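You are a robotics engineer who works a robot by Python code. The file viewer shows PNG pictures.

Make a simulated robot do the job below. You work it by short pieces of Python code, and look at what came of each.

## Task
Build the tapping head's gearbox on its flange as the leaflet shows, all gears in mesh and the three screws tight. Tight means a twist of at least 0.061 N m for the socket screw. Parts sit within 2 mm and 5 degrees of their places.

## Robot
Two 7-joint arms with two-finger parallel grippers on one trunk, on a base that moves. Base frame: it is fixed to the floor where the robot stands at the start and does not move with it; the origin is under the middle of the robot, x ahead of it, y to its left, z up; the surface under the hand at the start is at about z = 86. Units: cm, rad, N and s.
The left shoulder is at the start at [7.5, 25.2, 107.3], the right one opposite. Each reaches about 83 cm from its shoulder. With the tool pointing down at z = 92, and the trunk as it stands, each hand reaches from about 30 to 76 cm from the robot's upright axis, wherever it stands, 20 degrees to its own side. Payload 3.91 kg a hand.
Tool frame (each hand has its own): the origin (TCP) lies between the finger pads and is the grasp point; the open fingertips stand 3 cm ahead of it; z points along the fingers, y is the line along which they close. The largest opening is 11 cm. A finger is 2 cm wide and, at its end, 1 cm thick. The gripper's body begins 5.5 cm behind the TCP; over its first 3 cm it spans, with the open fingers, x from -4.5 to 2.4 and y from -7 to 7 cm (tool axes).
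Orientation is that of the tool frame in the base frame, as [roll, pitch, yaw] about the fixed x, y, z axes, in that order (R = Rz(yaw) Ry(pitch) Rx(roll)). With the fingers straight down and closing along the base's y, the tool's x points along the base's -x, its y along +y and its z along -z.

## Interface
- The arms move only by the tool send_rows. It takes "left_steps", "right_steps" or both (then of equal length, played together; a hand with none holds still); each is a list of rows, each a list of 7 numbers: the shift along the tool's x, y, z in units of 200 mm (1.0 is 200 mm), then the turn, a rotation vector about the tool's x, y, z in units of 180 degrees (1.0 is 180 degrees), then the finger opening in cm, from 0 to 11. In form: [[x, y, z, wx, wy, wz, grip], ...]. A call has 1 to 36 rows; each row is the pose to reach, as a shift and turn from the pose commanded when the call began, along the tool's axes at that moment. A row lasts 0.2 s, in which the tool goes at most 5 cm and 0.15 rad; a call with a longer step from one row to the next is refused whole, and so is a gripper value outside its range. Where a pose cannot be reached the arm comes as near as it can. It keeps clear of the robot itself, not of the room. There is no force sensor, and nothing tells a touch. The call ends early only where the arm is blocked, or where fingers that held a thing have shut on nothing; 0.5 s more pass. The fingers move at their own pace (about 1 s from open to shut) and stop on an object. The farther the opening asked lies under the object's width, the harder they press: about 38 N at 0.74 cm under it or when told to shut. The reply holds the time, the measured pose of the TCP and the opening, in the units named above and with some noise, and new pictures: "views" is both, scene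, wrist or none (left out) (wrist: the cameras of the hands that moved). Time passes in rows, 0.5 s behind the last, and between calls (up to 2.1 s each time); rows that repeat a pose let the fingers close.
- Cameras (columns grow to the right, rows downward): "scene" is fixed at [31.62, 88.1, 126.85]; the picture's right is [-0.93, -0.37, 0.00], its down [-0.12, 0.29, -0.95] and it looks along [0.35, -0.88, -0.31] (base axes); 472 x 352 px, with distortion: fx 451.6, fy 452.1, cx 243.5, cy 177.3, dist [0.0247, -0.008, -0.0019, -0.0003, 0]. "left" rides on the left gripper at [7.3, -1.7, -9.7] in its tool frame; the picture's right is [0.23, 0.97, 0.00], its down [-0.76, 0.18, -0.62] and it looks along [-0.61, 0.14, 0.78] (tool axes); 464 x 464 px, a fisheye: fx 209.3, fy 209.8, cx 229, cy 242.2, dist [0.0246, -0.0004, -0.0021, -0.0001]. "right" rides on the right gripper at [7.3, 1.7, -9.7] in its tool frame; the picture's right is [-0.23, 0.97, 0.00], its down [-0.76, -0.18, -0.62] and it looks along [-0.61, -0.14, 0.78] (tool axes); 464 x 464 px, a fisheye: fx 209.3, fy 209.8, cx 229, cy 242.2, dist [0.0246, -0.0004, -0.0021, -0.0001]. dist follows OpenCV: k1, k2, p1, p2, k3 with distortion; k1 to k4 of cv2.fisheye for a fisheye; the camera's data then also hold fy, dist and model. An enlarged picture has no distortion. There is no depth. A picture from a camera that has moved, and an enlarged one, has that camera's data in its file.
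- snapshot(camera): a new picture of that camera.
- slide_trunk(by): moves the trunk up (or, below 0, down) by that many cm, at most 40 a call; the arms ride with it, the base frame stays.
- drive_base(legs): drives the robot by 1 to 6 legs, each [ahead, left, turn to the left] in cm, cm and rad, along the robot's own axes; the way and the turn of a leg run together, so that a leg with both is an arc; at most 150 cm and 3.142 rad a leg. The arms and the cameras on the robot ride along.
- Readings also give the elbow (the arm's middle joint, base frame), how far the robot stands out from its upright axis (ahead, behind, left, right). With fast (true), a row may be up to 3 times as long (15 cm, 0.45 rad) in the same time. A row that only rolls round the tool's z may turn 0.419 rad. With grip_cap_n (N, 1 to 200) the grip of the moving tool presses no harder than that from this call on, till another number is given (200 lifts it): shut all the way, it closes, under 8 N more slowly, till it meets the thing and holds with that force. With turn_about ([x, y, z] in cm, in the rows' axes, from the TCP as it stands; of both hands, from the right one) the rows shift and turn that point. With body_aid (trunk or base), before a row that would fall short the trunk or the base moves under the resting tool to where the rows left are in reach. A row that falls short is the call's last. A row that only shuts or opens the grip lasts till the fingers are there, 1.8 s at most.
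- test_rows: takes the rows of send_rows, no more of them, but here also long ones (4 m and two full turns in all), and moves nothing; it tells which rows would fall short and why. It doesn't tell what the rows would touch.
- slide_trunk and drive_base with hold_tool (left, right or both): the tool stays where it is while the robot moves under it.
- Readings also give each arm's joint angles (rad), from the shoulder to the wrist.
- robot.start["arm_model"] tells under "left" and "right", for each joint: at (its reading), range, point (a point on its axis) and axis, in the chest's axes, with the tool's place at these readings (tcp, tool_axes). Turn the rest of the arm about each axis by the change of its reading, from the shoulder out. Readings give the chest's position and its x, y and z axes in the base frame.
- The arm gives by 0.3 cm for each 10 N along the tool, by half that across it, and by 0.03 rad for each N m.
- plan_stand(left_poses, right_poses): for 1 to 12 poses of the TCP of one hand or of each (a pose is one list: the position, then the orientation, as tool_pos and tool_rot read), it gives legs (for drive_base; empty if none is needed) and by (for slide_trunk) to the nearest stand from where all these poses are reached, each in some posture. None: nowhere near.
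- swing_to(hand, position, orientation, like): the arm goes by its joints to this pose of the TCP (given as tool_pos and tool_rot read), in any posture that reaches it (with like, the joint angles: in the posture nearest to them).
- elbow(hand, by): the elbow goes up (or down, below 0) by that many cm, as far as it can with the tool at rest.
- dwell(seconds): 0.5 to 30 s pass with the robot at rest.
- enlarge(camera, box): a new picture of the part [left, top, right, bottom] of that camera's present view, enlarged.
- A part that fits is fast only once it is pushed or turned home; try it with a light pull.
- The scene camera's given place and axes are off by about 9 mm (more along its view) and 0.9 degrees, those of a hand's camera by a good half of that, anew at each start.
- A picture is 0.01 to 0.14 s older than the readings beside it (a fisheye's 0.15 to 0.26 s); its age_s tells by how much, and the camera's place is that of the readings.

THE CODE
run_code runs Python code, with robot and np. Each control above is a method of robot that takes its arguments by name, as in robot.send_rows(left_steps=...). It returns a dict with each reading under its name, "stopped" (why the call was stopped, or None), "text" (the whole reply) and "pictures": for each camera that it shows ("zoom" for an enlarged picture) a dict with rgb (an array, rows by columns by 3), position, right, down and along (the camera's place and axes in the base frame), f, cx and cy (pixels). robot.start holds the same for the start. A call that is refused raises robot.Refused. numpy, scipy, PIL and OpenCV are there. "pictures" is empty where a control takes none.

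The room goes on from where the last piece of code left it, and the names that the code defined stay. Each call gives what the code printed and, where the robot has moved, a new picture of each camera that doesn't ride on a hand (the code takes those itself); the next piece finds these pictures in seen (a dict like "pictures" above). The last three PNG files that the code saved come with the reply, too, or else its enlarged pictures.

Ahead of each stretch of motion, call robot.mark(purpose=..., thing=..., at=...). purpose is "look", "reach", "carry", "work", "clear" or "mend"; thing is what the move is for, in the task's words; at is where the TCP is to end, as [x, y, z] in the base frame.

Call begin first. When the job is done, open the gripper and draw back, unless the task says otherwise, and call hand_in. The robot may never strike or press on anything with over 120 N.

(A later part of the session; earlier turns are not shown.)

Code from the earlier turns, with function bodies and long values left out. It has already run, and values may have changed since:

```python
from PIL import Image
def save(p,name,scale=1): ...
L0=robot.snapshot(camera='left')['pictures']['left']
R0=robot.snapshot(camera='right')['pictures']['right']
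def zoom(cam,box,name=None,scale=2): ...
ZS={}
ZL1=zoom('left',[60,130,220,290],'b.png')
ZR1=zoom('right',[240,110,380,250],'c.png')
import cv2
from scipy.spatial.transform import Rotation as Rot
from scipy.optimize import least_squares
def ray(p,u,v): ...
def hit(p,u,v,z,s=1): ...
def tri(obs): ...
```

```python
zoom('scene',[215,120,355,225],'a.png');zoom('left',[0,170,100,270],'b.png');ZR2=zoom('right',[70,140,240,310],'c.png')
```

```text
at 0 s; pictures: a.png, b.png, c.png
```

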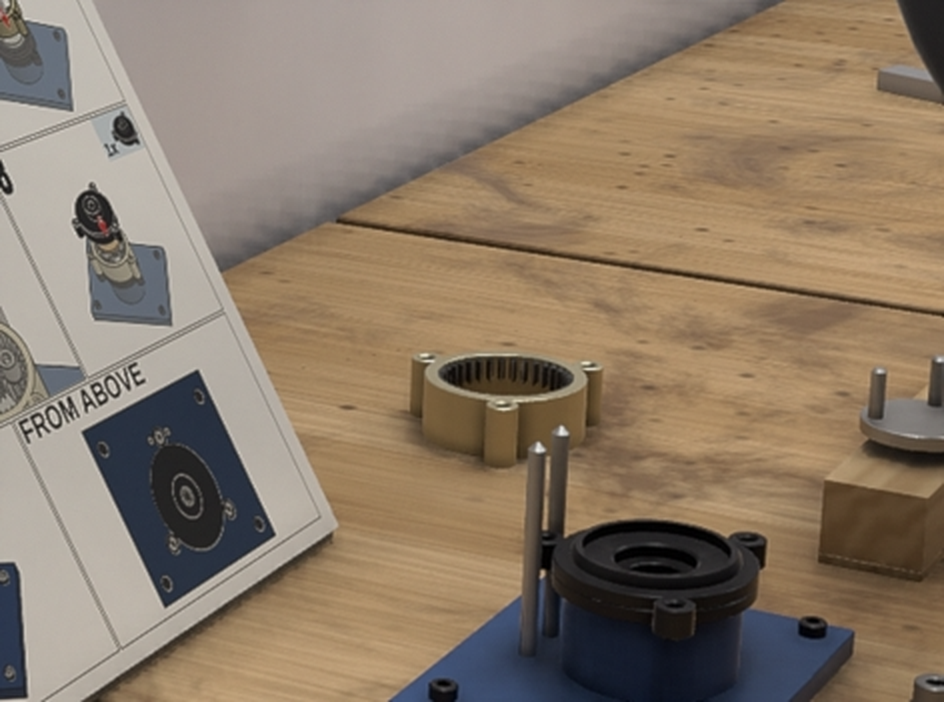

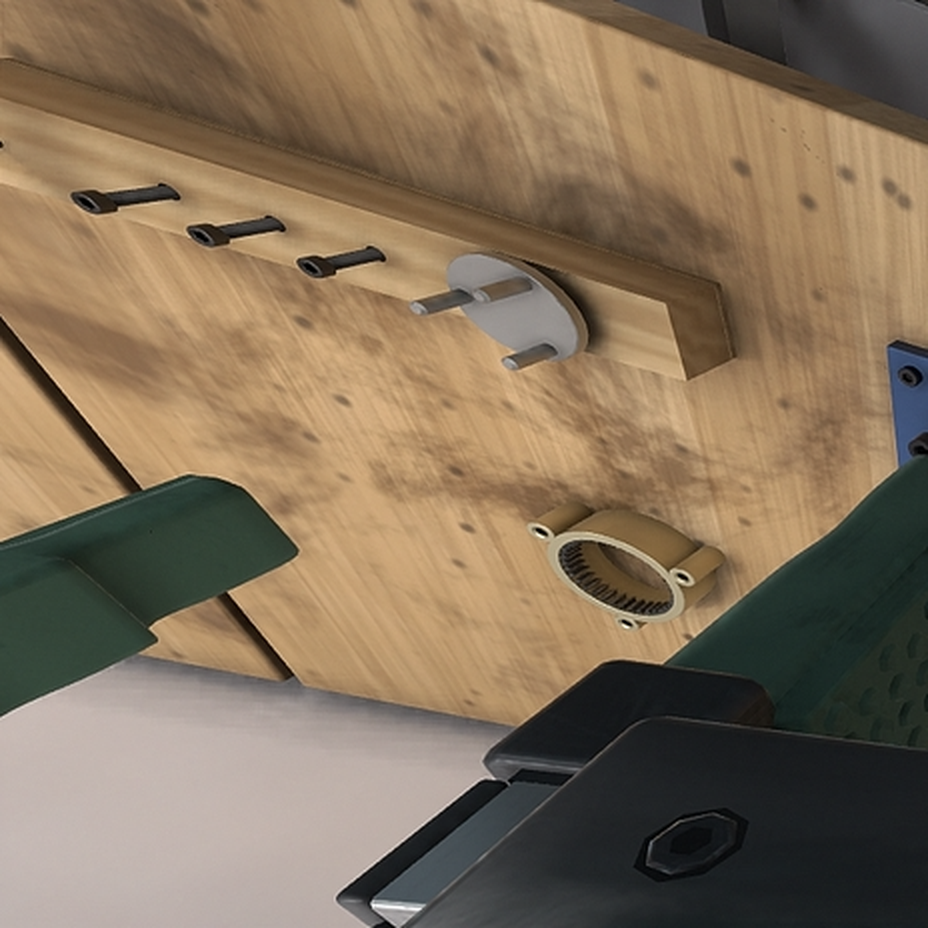

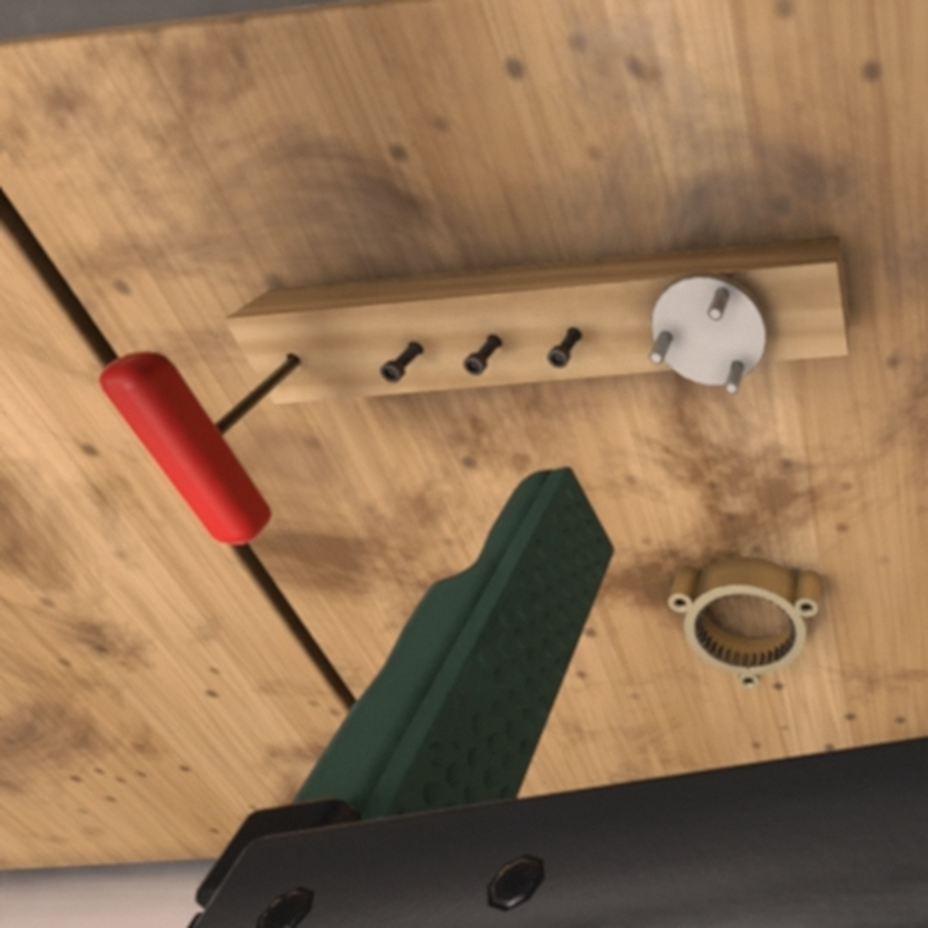

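```python
ZR3=zoom('right',[365,125,464,250],'a.png')
S0=robot.start['pictures']['scene']
def proj(p,X):
    X=np.asarray(X,float); d=X-p['position']
    x=d@p['right'];y=d@p['down'];z=d@p['along'];fy=p.get('fy',p['f'])
    if p.get('model')=='fisheye':
        r=np.hypot(x,y)+1e-12;t=np.arctan2(r,z);k=p['dist'];td=t*(1+k[0]*t**2+k[1]*t**4+k[2]*t**6+k[3]*t**8)
        a=x/r*td;b=y/r*td
    elif 'dist' in p:
        a0=x/z;b0=y/z;r2=a0*a0+b0*b0;k=p['dist'];rad=1+k[0]*r2+k[1]*r2**2+k[4]*r2**3
        a=a0*rad+2*k[2]*a0*b0+k[3]*(r2+2*a0*a0);b=b0*rad+k[2]*(r2+2*b0*b0)+2*k[3]*a0*b0
    else: a=x/z;b=y/z
    return np.stack([a*p['f']+p['cx'],b*fy+p['cy']],-1)
def ortho(p,x0,x1,y0,y1,z,res):
    xs=np.arange(x1,x0,-res);ys=np.arange(y1,y0,-res)
    X,Y=np.meshgrid(xs,ys,indexing='ij');uv=proj(p,np.stack([X,Y,np.full_like(X,z)],-1)).astype(np.float32)
    return cv2.remap(p['rgb'],uv[...,0],uv[...,1],cv2.INTER_CUBIC)
Image.fromarray(np.vstack([ortho(p,30,95,-60,55,86,0.14) for p in (S0,L0,R0)])).save('b.png')
```

```text
at 0 s; pictures: a.png, b.png
```

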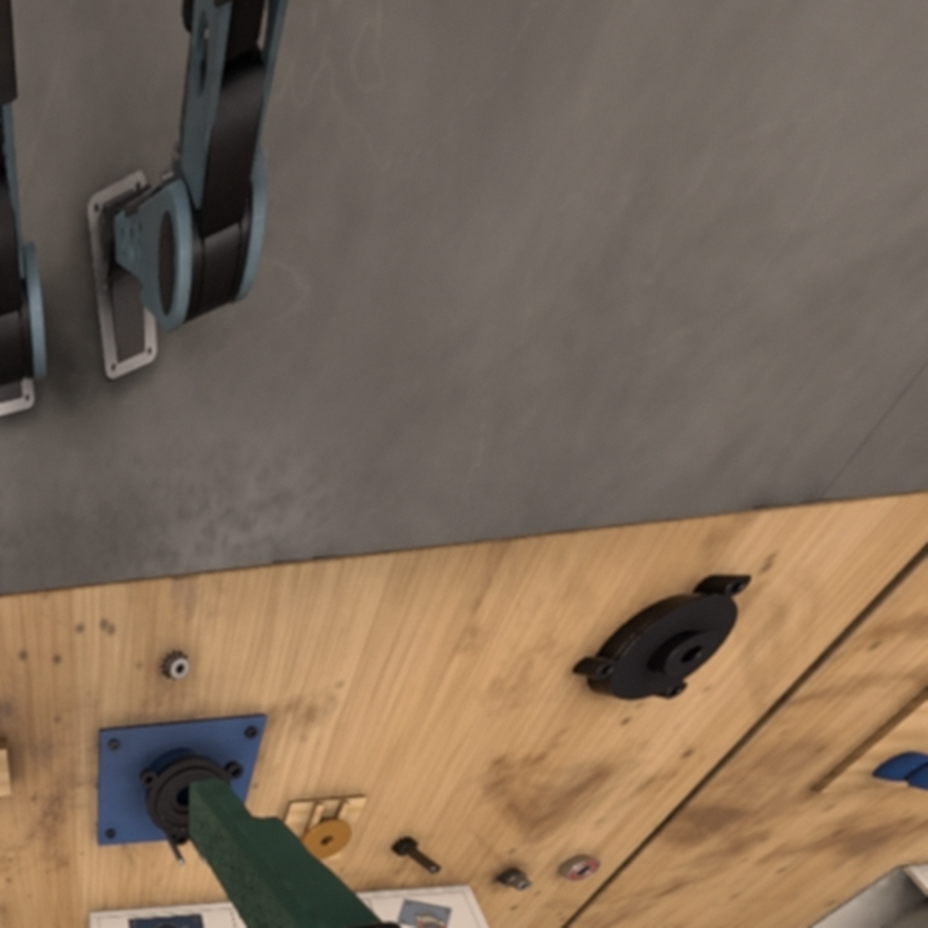

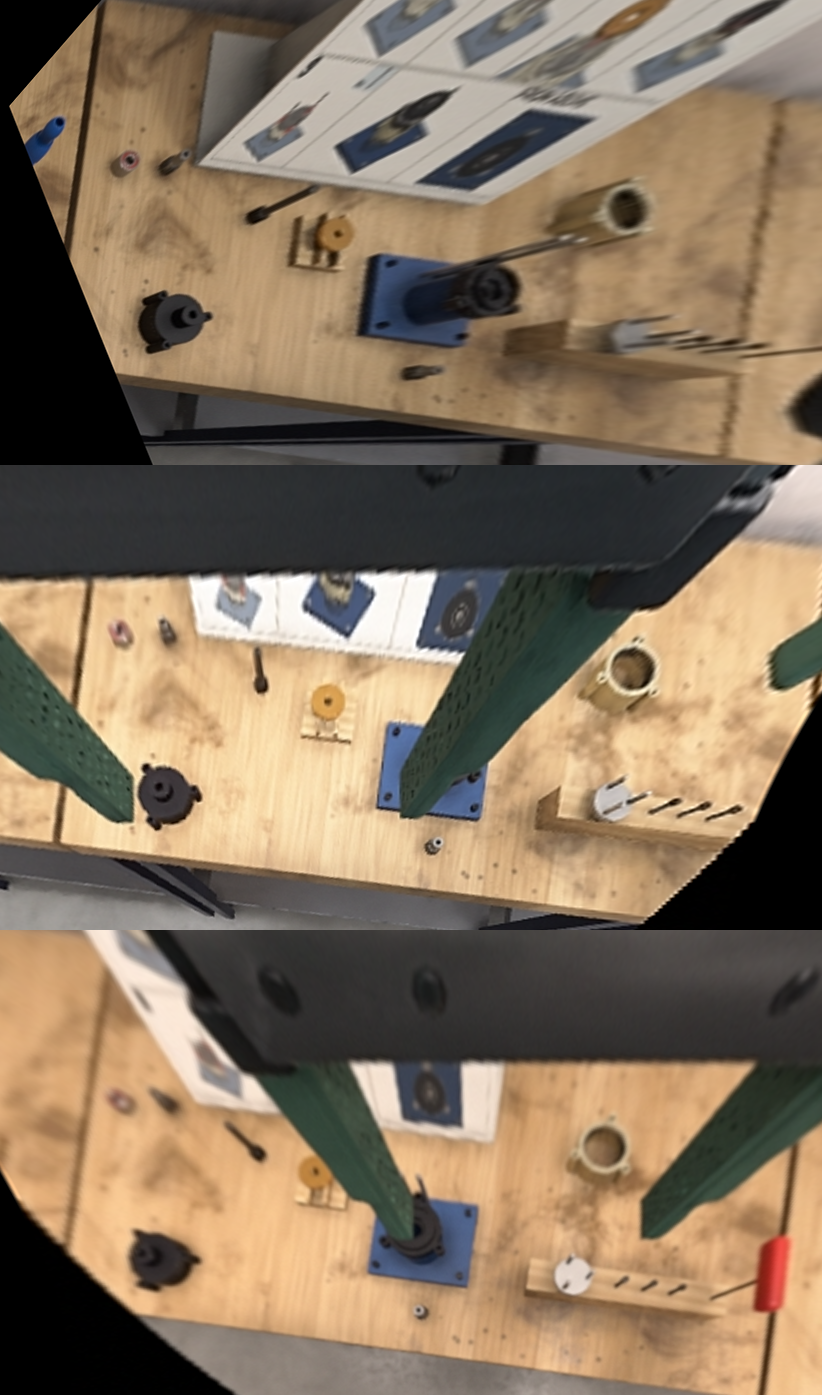

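```python
zoom('right',[0,150,130,310],'a.png');zoom('left',[330,220,460,350],'b.png');zoom('scene',[300,190,472,351],'c.png')
```

```text
at 0 s; pictures: a.png, b.png, c.png
```

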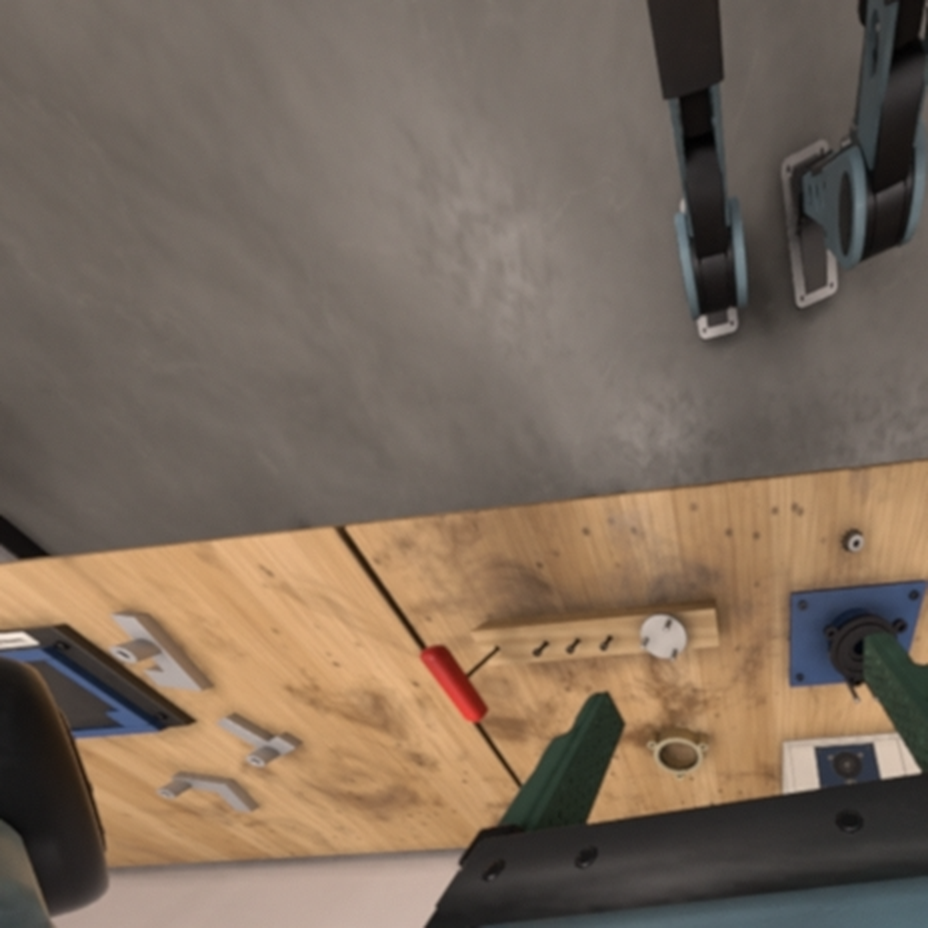

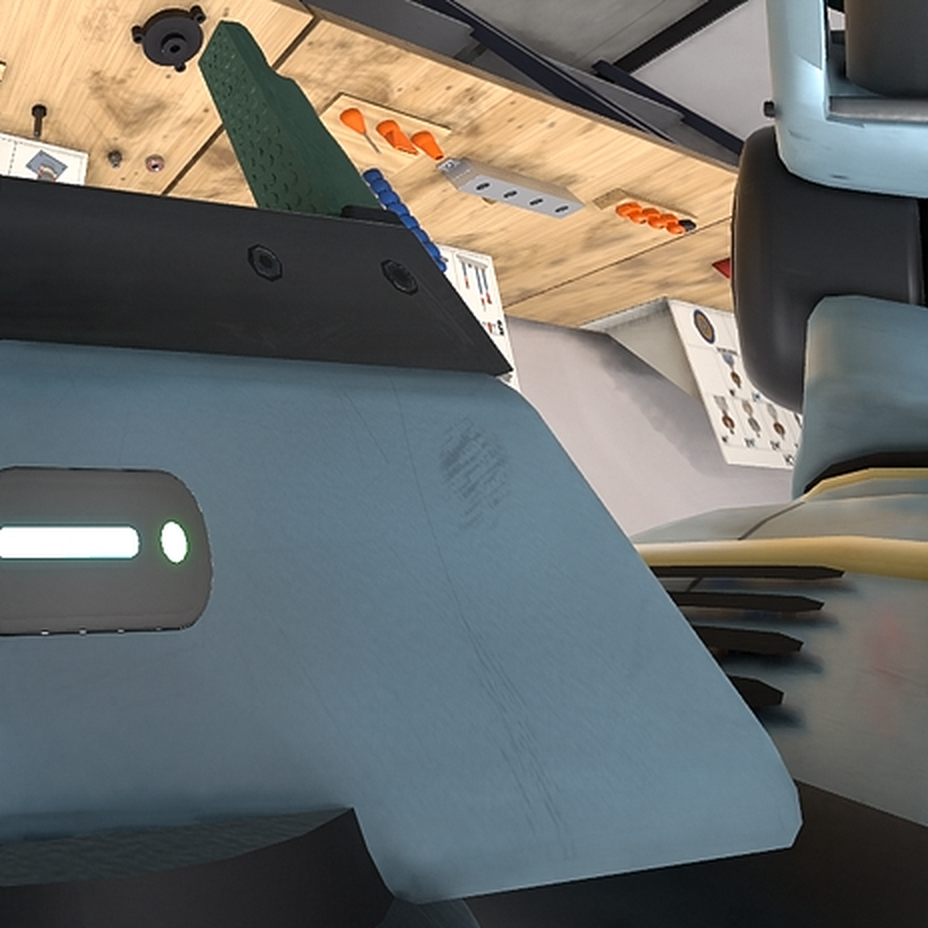

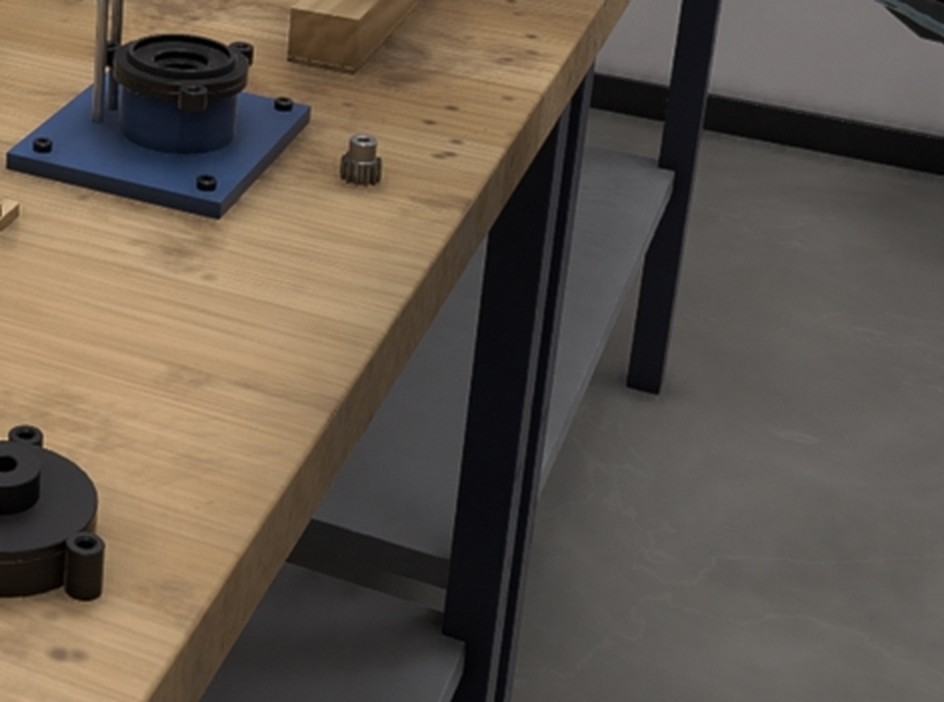

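```python
ZR4=zoom('right',[170,190,320,300],'a.png');ZR5=zoom('right',[60,160,140,240],'b.png');zoom('scene',[350,110,450,210],'c.png')
```

```text
at 0 s; pictures: a.png, b.png, c.png
```

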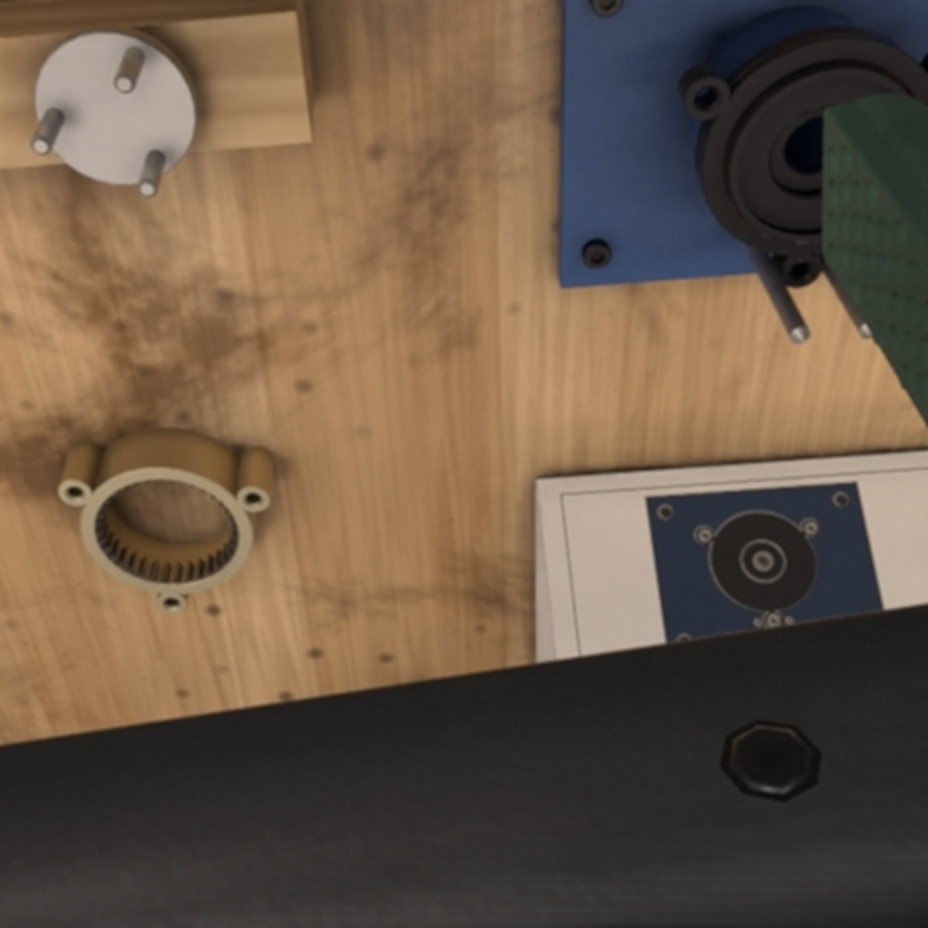

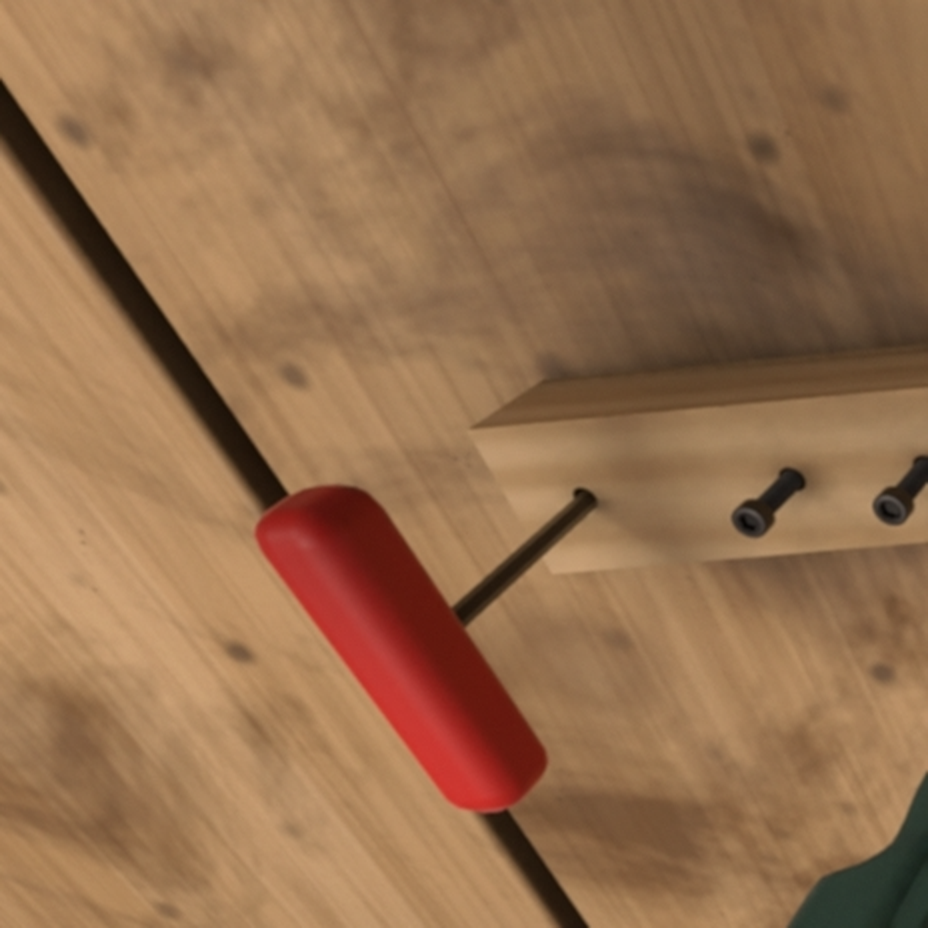

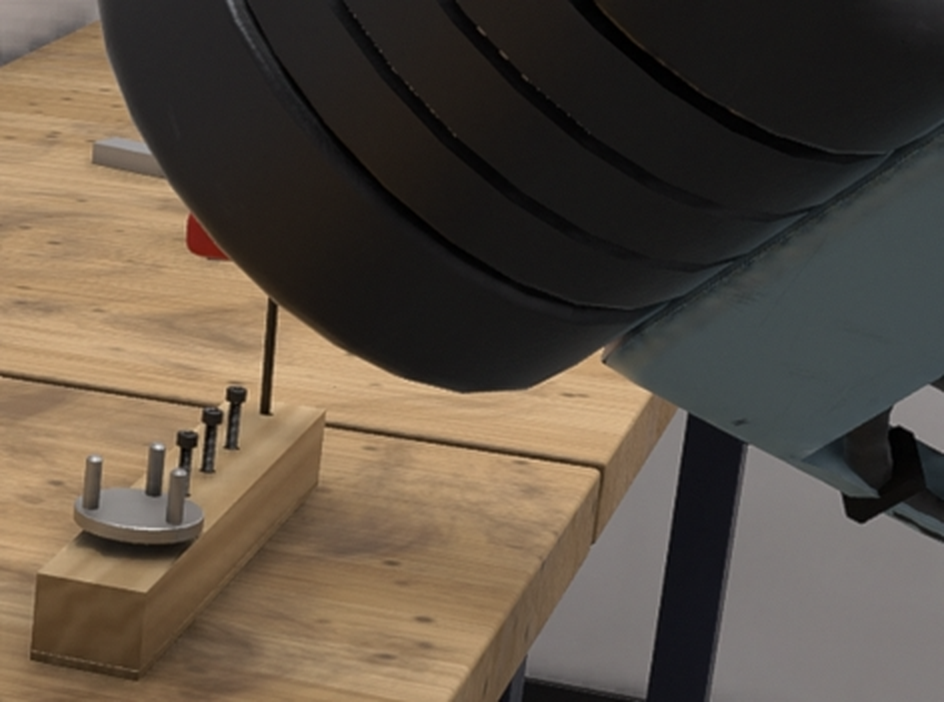

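```python
for i in range(5):
    r=robot.snapshot(camera='left'); p=r['pictures']['left']
    print(r.get('time'),r.get('left_tool_pos'),r.get('left_tool_rot'),p['position'],p['along'].tolist())
print(r.keys()); print(r['text'])
r=robot.enlarge(camera='left',box=[90,160,167,237]); z=r['pictures']['zoom'];print({k:v for k,v in z.items() if k!='rgb'}); print(r['text'])
FL_a=z; FL_b=zoom('left',[275,195,352,272]); FR_a=zoom('right',[110,200,187,277]); FR_b=zoom('right',[280,165,357,242])
Image.fromarray(np.hstack([FL_a['rgb'],FL_b['rgb']])).resize((1856,928),Image.LANCZOS).save('a.png')
Image.fromarray(np.hstack([FR_a['rgb'],FR_b['rgb']])).resize((1856,928),Image.LANCZOS).save('b.png')
```

```text
None None None [ 25.49  14.27 126.05] [0.6065, 0.1405, -0.7826]
None None None [ 25.49  14.27 126.05] [0.6065, 0.1405, -0.7826]
None None None [ 25.49  14.27 126.05] [0.6065, 0.1405, -0.7826]
None None None [ 25.49  14.27 126.05] [0.6065, 0.1405, -0.7826]
None None None [ 25.49  14.27 126.05] [0.6065, 0.1405, -0.7826]
dict_keys(['stopped', 'text', 'taken', 'pictures'])
taken
{'position': array([ 25.49,  14.27, 126.05]), 'right': array([-0.227,  0.974, -0.001]), 'down': array([0.762, 0.178, 0.623]), 'along': array([ 0.607,  0.141, -0.783]), 'f': 901.3, 'cx': 738.4, 'cy': 461.4, 'age_s': 0.231}
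4.31 times; it has an f, cx and cy of its own
at 0 s; pictures: a.png, b.png
```

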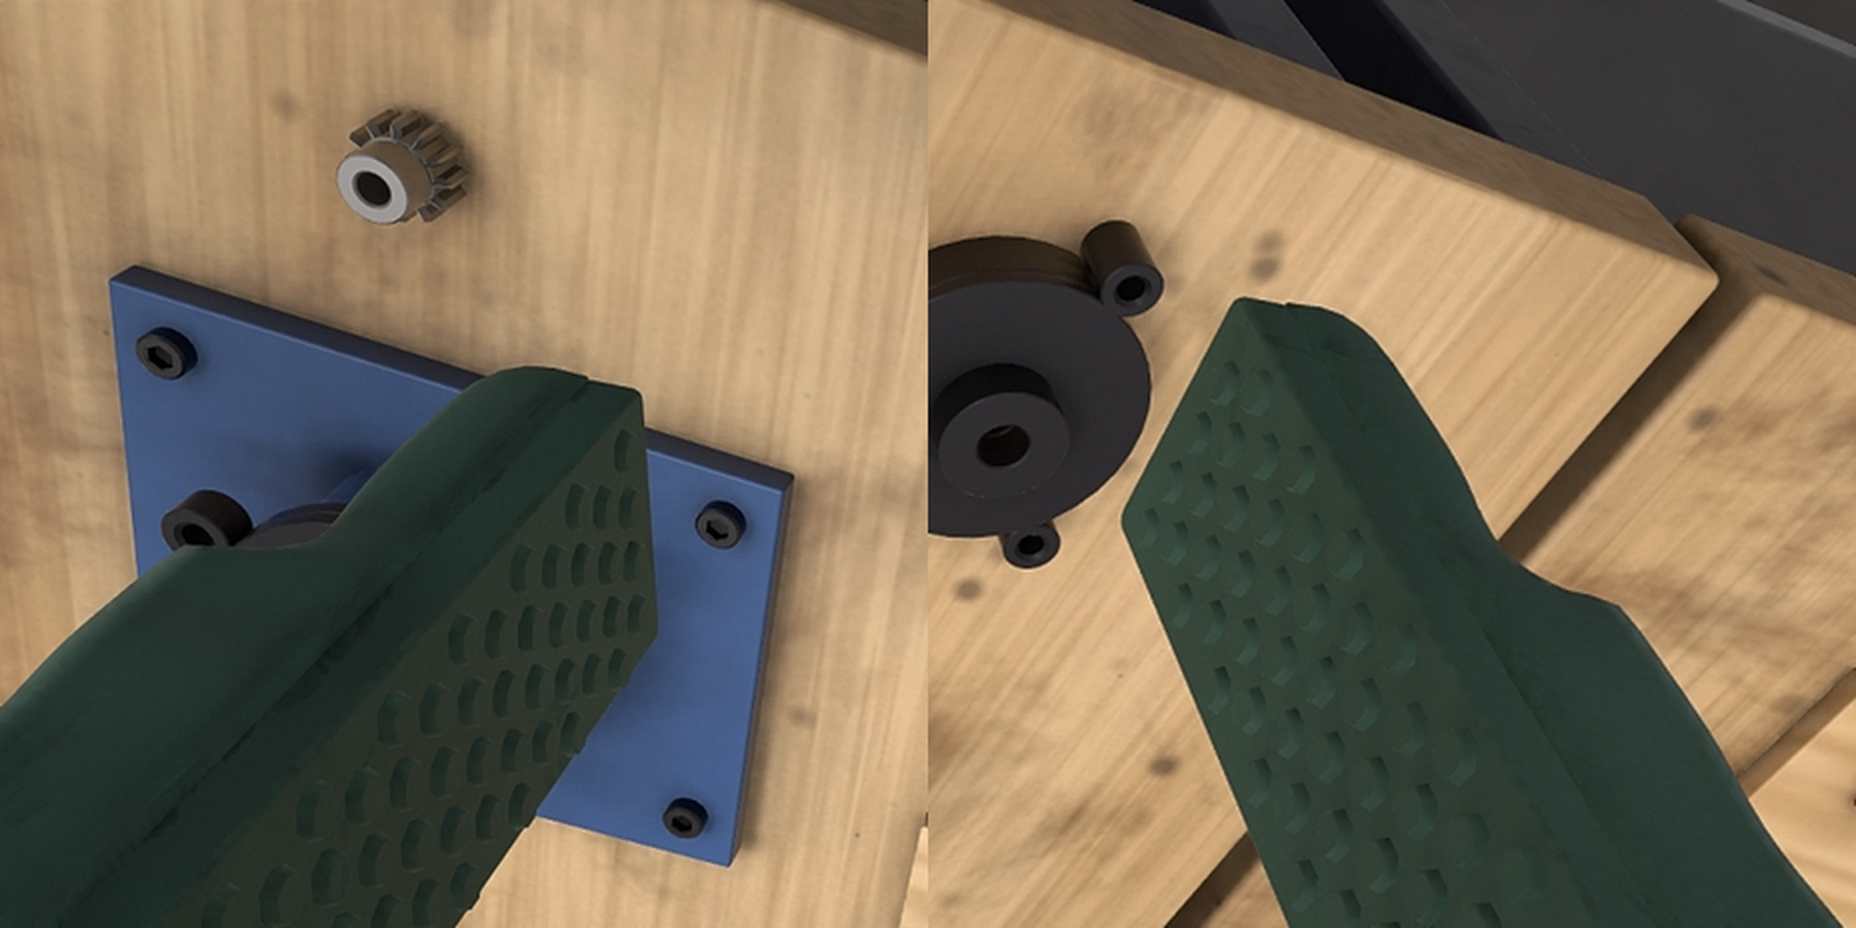

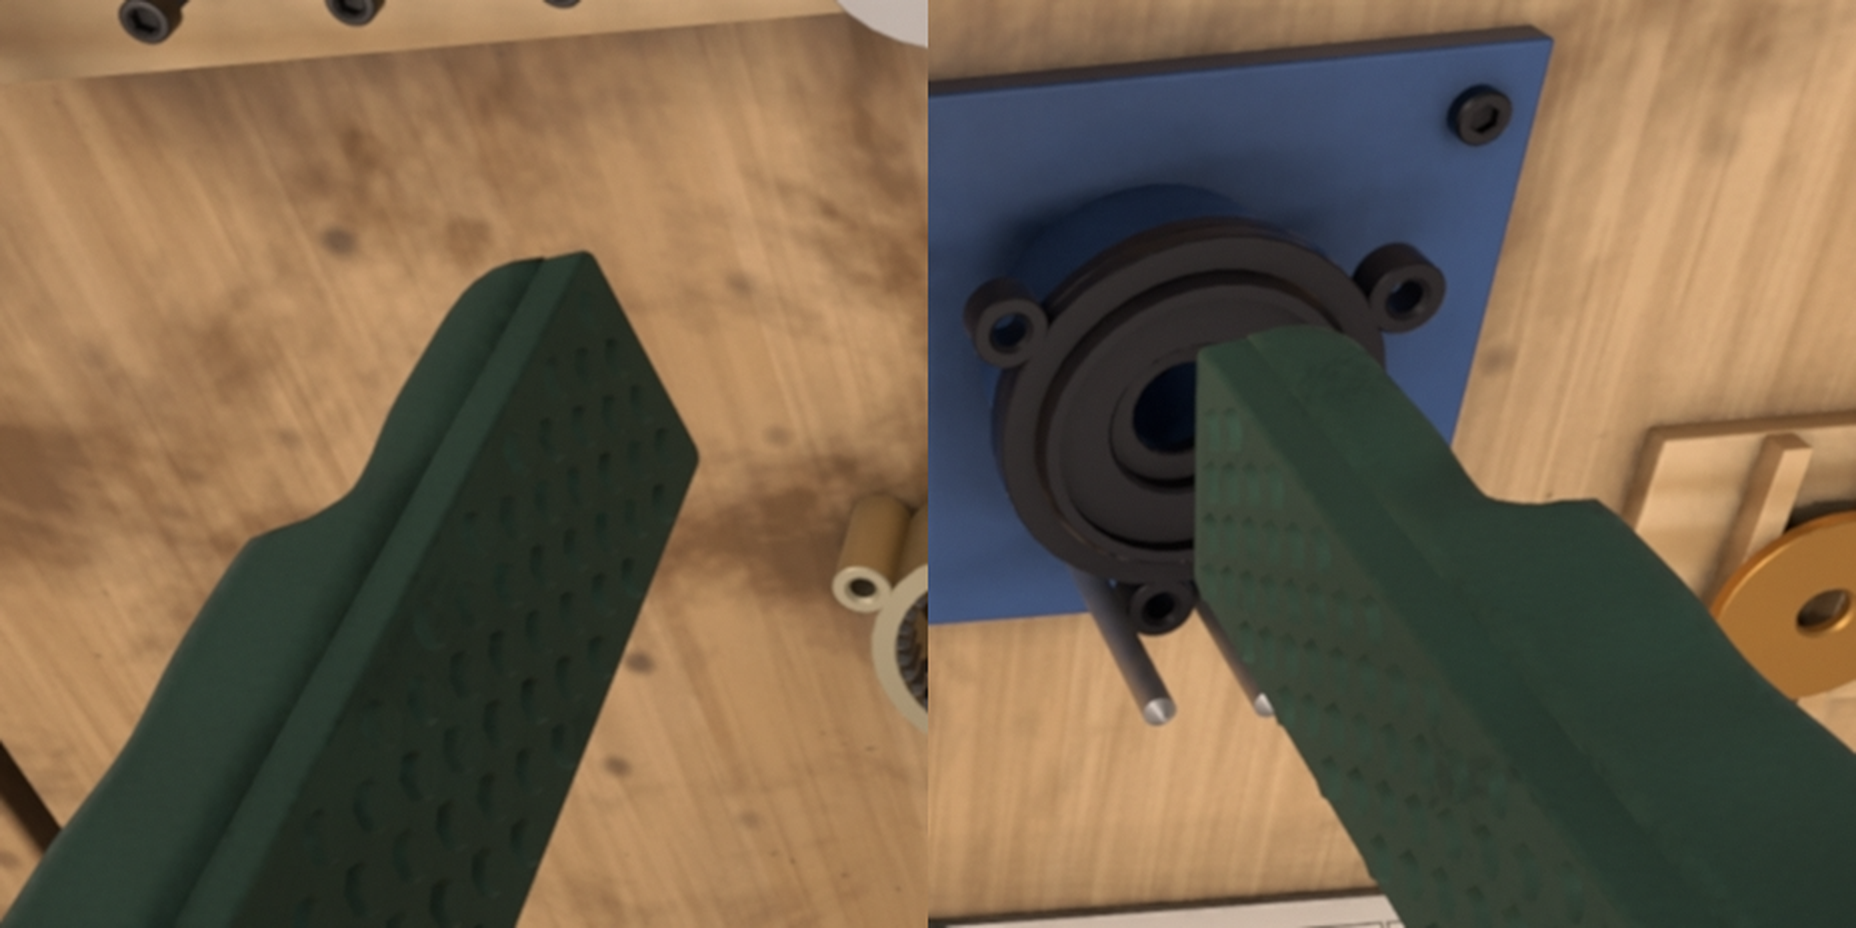

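```python
def Rc_of(p):
    M=np.stack([p['right'],p['down'],p['along']],1);U,_,V=np.linalg.svd(M);return U@V
def Rm(rpy): return Rot.from_euler('xyz',rpy).as_matrix()
st=robot.start
MOUNT={}
for h,p in (('left',L0),('right',R0)):
    Rt=Rm(st[h+'_tool_rot']);MOUNT[h]=(Rt.T@(p['position']-st[h+'_tool_pos']),Rt.T@Rc_of(p));print(MOUNT[h])
DEL={'left':np.zeros(6),'right':np.zeros(6),'scene':np.zeros(6)}
def cor(p,cam=None,d=None):
    if d is None: d=DEL[cam or p['cam']]
    R=Rc_of(p);R2=R@Rot.from_rotvec(d[3:]).as_matrix();q=dict(p)
    q['position']=p['position']+R@d[:3];q['right'],q['down'],q['along']=R2.T;return q
def intool(p,h):
    q=dict(p);q['position']=MOUNT[h][0];q['right'],q['down'],q['along']=MOUNT[h][1].T;return q
OBS=[];FING=[]
def add(p,cam,pts,s=2,off=0,sig=1.0):
    p['cam']=cam;p.setdefault('stop',0)
    for n,(u,v) in pts.items(): OBS.append((p,n,(u-off+.5)/s-.5,(v+.5)/s-.5,sig))
def addf(p,h,sx,sy,w,u,v,s=2,off=0): FING.append((intool(p,h),h,sx,sy,w,(u-off+.5)/s-.5,(v+.5)/s-.5))
addf(FL_a,'left',1,-1,11,642,391);addf(FL_a,'left',-1,-1,11,659,638);addf(FL_b,'left',1,1,11,1240,295,off=928);addf(FL_b,'left',-1,1,11,1120,521,off=928)
addf(FR_a,'right',1,-1,11,590,249);addf(FR_a,'right',-1,-1,11,701,458);addf(FR_b,'right',1,1,11,1197,351,off=928);addf(FR_b,'right',-1,1,11,1196,573,off=928)
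add(ZS['fl'],'scene',dict(bPP=(129,502),bMP=(576,604),bMM=(786,391),fP=(541,362),fM=(671,243),fX=(313,238),gP=(297,72),gM=(338,43),cPP=(33,535),cMP=(617,672),cMM=(860,407)))
add(ZS['rack'],'scene',dict(k1=(311,299),k2=(417,277),k3=(454,321),s1=(468,261),s2=(511,223),s3=(551,186),rPP=(215,496),rMP=(399,528),rMM=(702,220)))
add(ZS['sun'],'scene',dict(sun=(203,295),wash=(609,281)))
add(ZS['bear'],'scene',dict(bear=(306,457),plB=(579,168)))
add(ZS['cover'],'scene',dict(cov=(493,215),cv1=(190,331),cv2=(560,137),cv3=(723,434)))
add(ZS['ring'],'scene',dict(r1=(277,218),r2=(566,234),r3=(413,303)))
add(ZS['pl'],'scene',dict(plA=(547,479)))
add(FL_a,'left',dict(plA=(372,187),bMM=(161,357),bMP=(717,528),bPP=(683,822),cMM=(109,281),cMP=(784,492),cPP=(731,866),fM=(194,533)))
add(FL_b,'left',dict(cov=(1003,445),cv3=(1132,288),cv1=(1031,545)),off=928)
add(ZL1,'left',dict(wash=(758,694),sun=(893,791),r3=(106,624),r1=(45,676),rMP=(88,316),rPP=(111,404)))
ZL2=zoom('left',[240,180,380,320]);add(ZL2,'left',dict(cv2=(123,320),bear=(169,664),plB=(63,662)))
ZL3=zoom('left',[0,170,100,270]);add(ZL3,'left',dict(s3=(86,203),s2=(201,236),s1=(310,267),k2=(417,308),k3=(481,295),k1=(510,363),r2=(541,531),r3=(682,577),r1=(627,623)))
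add(FR_b,'right',dict(bMP=(1484,118),fP=(1407,294),fM=(1009,329),fX=(1160,605),gM=(1160,711),cMP=(1553,41)),off=928)
add(ZR4,'right',dict(r2=(74,491),r3=(253,498),r1=(172,601),k3=(125,84),k2=(41,146),k1=(148,188),rMP=(297,10),rPP=(311,141)))
add(ZR1,'right',dict(plA=(295,344),bMM=(147,518),wash=(627,733),sun=(874,797),cMM=(114,486)))
add(ZR2,'right',dict(s3=(393,372),s2=(475,365),s1=(559,356),rMM=(228,318)))
add(ZR3,'right',dict(bear=(584,868),plB=(521,883),cov=(691,655)))
PT={};POSE={}
def pose_cor(q,e):
    Rr=Rot.from_rotvec(e[3:]).as_matrix();q=dict(q);q['position']=q['position']+e[:3]
    for k in('right','down','along'): q[k]=Rr@q[k]
    return q
def BA(sp=0.02,sr=0.001,verbose=True):
    global FW
    names=sorted({o[1] for o in OBS if len({(x[0]['cam'],x[0]['stop'] if x[0]['cam']!='scene' else 0) for x in OBS if x[1]==o[1]})>1})
    ob=[o for o in OBS if o[1] in names]
    stops=sorted({(o[0]['cam'],o[0]['stop']) for o in ob if o[0]['cam']!='scene'})
    P0=[tri([ray(cor(o[0]),o[2],o[3]) for o in ob if o[1]==n])[0] for n in names]
    cams=['left','right','scene']
    x0=np.concatenate([DEL[c] for c in cams]+[[1.0,3.0,0]]+P0+[np.zeros(6*len(stops))])
    groups={}
    for o in ob: groups.setdefault(id(o[0]),[]).append(o)
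    G=[(g[0][0],[names.index(o[1]) for o in g],np.array([[o[2],o[3]] for o in g]),np.array([[o[4]] for o in g])) for g in groups.values()]
    def res(x):
        D={c:x[6*i:6*i+6] for i,c in enumerate(cams)};fw=x[18:21];P=x[21:21+3*len(names)].reshape(-1,3);E=x[21+3*len(names):].reshape(-1,6);r=[]
        for p,ix,uv,sg in G:
            q=cor(p,d=D[p['cam']])
            if p['cam']!='scene': q=pose_cor(q,E[stops.index((p['cam'],p['stop']))])
            r.append(((proj(q,P[ix])-uv)/sg).ravel())
        for p,h,sx,sy,w,u,v in FING: r.append((proj(cor(p,d=D[h]),[sx*fw[0],sy*(w/2+fw[2]),fw[1]])-[u,v])/1.0)
        for c in cams: r.append(D[c]/(np.array([.9,.9,1.5,.016,.016,.016]) if c=='scene' else np.array([.5,.5,.8,.009,.009,.009])))
        r.append((fw-[1,3,0])/[.1,.05,.05]);r.append((E/([sp]*3+[sr]*3)).ravel())
        return np.concatenate(r)
    s=least_squares(res,x0,loss='soft_l1',f_scale=2,x_scale='jac');x=s.x
    sd=np.sqrt(np.diag(np.linalg.inv(s.jac.T@s.jac)))
    for i,c in enumerate(cams): DEL[c]=x[6*i:6*i+6]; print(c,DEL[c][:3],DEL[c][3:]*1000,'sd',sd[6*i:6*i+3],sd[6*i+3:6*i+6]*1000)
    FW=x[18:21];print('finger',FW,'rms',np.sqrt(np.mean(s.fun**2)))
    for i,n in enumerate(names):
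        PT[n]=x[21+3*i:24+3*i]
        if verbose is True or (verbose and n in verbose): print(n,PT[n],sd[21+3*i:24+3*i])
    for i,k in enumerate(stops): POSE[k]=x[21+3*len(names)+6*i:][:6]
    k=0
    for p,ix,uv,sg in G:
        for j in ix:
            e=s.fun[k:k+2];k+=2
            if np.abs(e).max()>2: print('big',p['cam'],p['stop'],names[j],e)
    print('finger res',s.fun[k:k+2*len(FING)].round(1))
BA()
```

```text
(array([ 7.375, -1.835, -9.619]), array([[ 0.229, -0.762, -0.606],
       [ 0.973,  0.18 ,  0.143],
       [ 0.   , -0.623,  0.782]]))
(array([ 7.231,  1.63 , -9.658]), array([[-0.226, -0.763, -0.606],
       [ 0.974, -0.177, -0.14 ],
       [-0.   , -0.622,  0.783]]))
left [ 0.507 -0.     1.096] [-3.18   1.448 15.787] sd [0.039 0.076 0.126] [4.942 2.369 1.331]
right [-0.135  0.011 -0.372] [-1.705  3.874  2.965] sd [0.052 0.091 0.138] [5.6   3.044 1.761]
scene [ 0.265 -0.215 -1.518] [ 2.948  7.52  -5.009] sd [0.286 0.34  0.372] [3.882 2.802 5.148]
finger [0.955 2.999 0.002] rms 0.513360278031353
bMM [46.402 -9.13  87.128] [0.165 0.086 0.209]
bMP [47.97   2.372 87.235] [0.165 0.076 0.2  ]
bPP [56.622  1.18  87.256] [0.188 0.099 0.23 ]
bear [70.85  38.18  87.159] [0.254 0.158 0.301]
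cMM [ 45.118 -10.146  86.61 ] [0.166 0.088 0.21 ]
cMP [46.991  3.703 86.704] [0.167 0.077 0.2  ]
cPP [58.163  2.177 86.76 ] [0.194 0.101 0.237]
cov [48.651 32.095 89.009] [0.172 0.104 0.218]
cv1 [51.918 34.324 87.845] [0.183 0.117 0.229]
cv2 [48.993 28.062 87.726] [0.175 0.116 0.221]
cv3 [45.067 33.806 87.792] [0.169 0.11  0.214]
fM [48.452 -7.1   90.637] [0.152 0.07  0.196]
fP [49.405 -0.181 90.67 ] [0.154 0.074 0.195]
fX [54.83  -4.491 90.737] [0.167 0.077 0.21 ]
gM [54.754 -5.515 94.338] [0.156 0.07  0.202]
k1 [ 46.84  -23.189  92.105] [0.155 0.101 0.223]
k2 [ 44.948 -25.699  92.101] [0.153 0.109 0.229]
k3 [ 43.756 -22.763  92.123] [0.149 0.096 0.219]
plA [41.428 -3.81  87.832] [0.156 0.078 0.197]
plB [70.707 31.735 88.098] [0.247 0.146 0.291]
r1 [ 66.918 -29.626  88.219] [0.234 0.166 0.297]
r2 [ 60.226 -31.442  88.132] [0.214 0.164 0.283]
r3 [ 62.106 -24.709  88.217] [0.211 0.137 0.271]
rMM [ 40.414 -43.902  88.813] [0.178 0.273 0.311]
rMP [ 43.928 -18.088  88.995] [0.157 0.089 0.215]
rPP [ 47.87  -18.697  88.961] [0.165 0.096 0.222]
s1 [ 44.341 -29.855  91.345] [0.161 0.143 0.245]
s2 [ 43.873 -33.367  91.315] [0.164 0.164 0.258]
s3 [ 43.396 -36.833  91.312] [0.167 0.191 0.271]
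sun [63.706 19.15  90.806] [0.202 0.106 0.245]
wash [60.167 10.28  87.829] [0.195 0.101 0.236]
finger res [ 0.1  0.3 -0.2 -1.1 -0.3  0.8  0.5 -0.3  0.1  0.4  0.1 -0.2  0.2 -2.7 -0.5  3. ]
at 0 s; pictures: 042_zoom.png, 043_zoom.png
```

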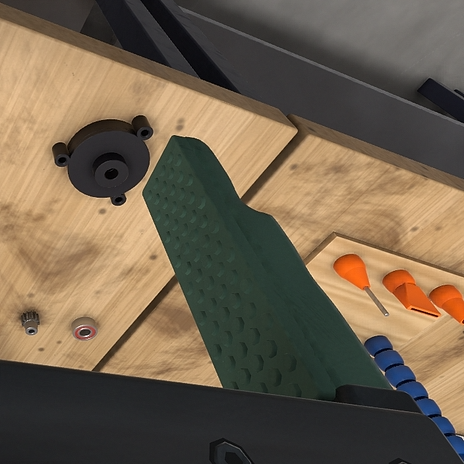

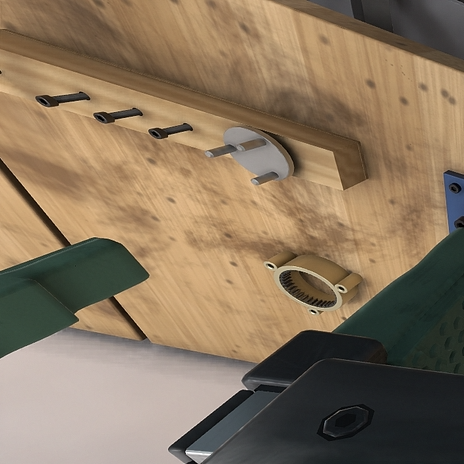

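```python
a=zoom('left',[70,20,260,190]);b=zoom('left',[220,40,420,240]);c=zoom('right',[90,10,330,130]);d=zoom('right',[410,160,462,270])
Image.fromarray(np.vstack([np.hstack([a['rgb'],b['rgb']]),np.hstack([c['rgb'],d['rgb']])])).resize((1392,1392),Image.LANCZOS).save('a.png')
zoom('scene',[80,195,180,275],'b.png')
print(robot.plan_stand(left_poses=[[70.85,38.2,89.7,np.pi,0,np.pi],[70.7,31.7,90,np.pi,0,np.pi],[50.9,-3.9,95,np.pi,0,np.pi]]))
print(robot.plan_stand(left_poses=[[70.85,38.2,89.7,np.pi,0,np.pi]]))
```

```text
{'stopped': None, 'text': 'legs: [[15.0, 0.0, 0.0]]\nby: 0.0', 'legs': [[15.0, 0.0, 0.0]], 'by': 0.0, 'pictures': {}}
{'stopped': None, 'text': 'legs: [[15.0, 0.0, 0.0]]\nby: 0.0', 'legs': [[15.0, 0.0, 0.0]], 'by': 0.0, 'pictures': {}}
at 0 s; pictures: scene, a.png, b.png
```

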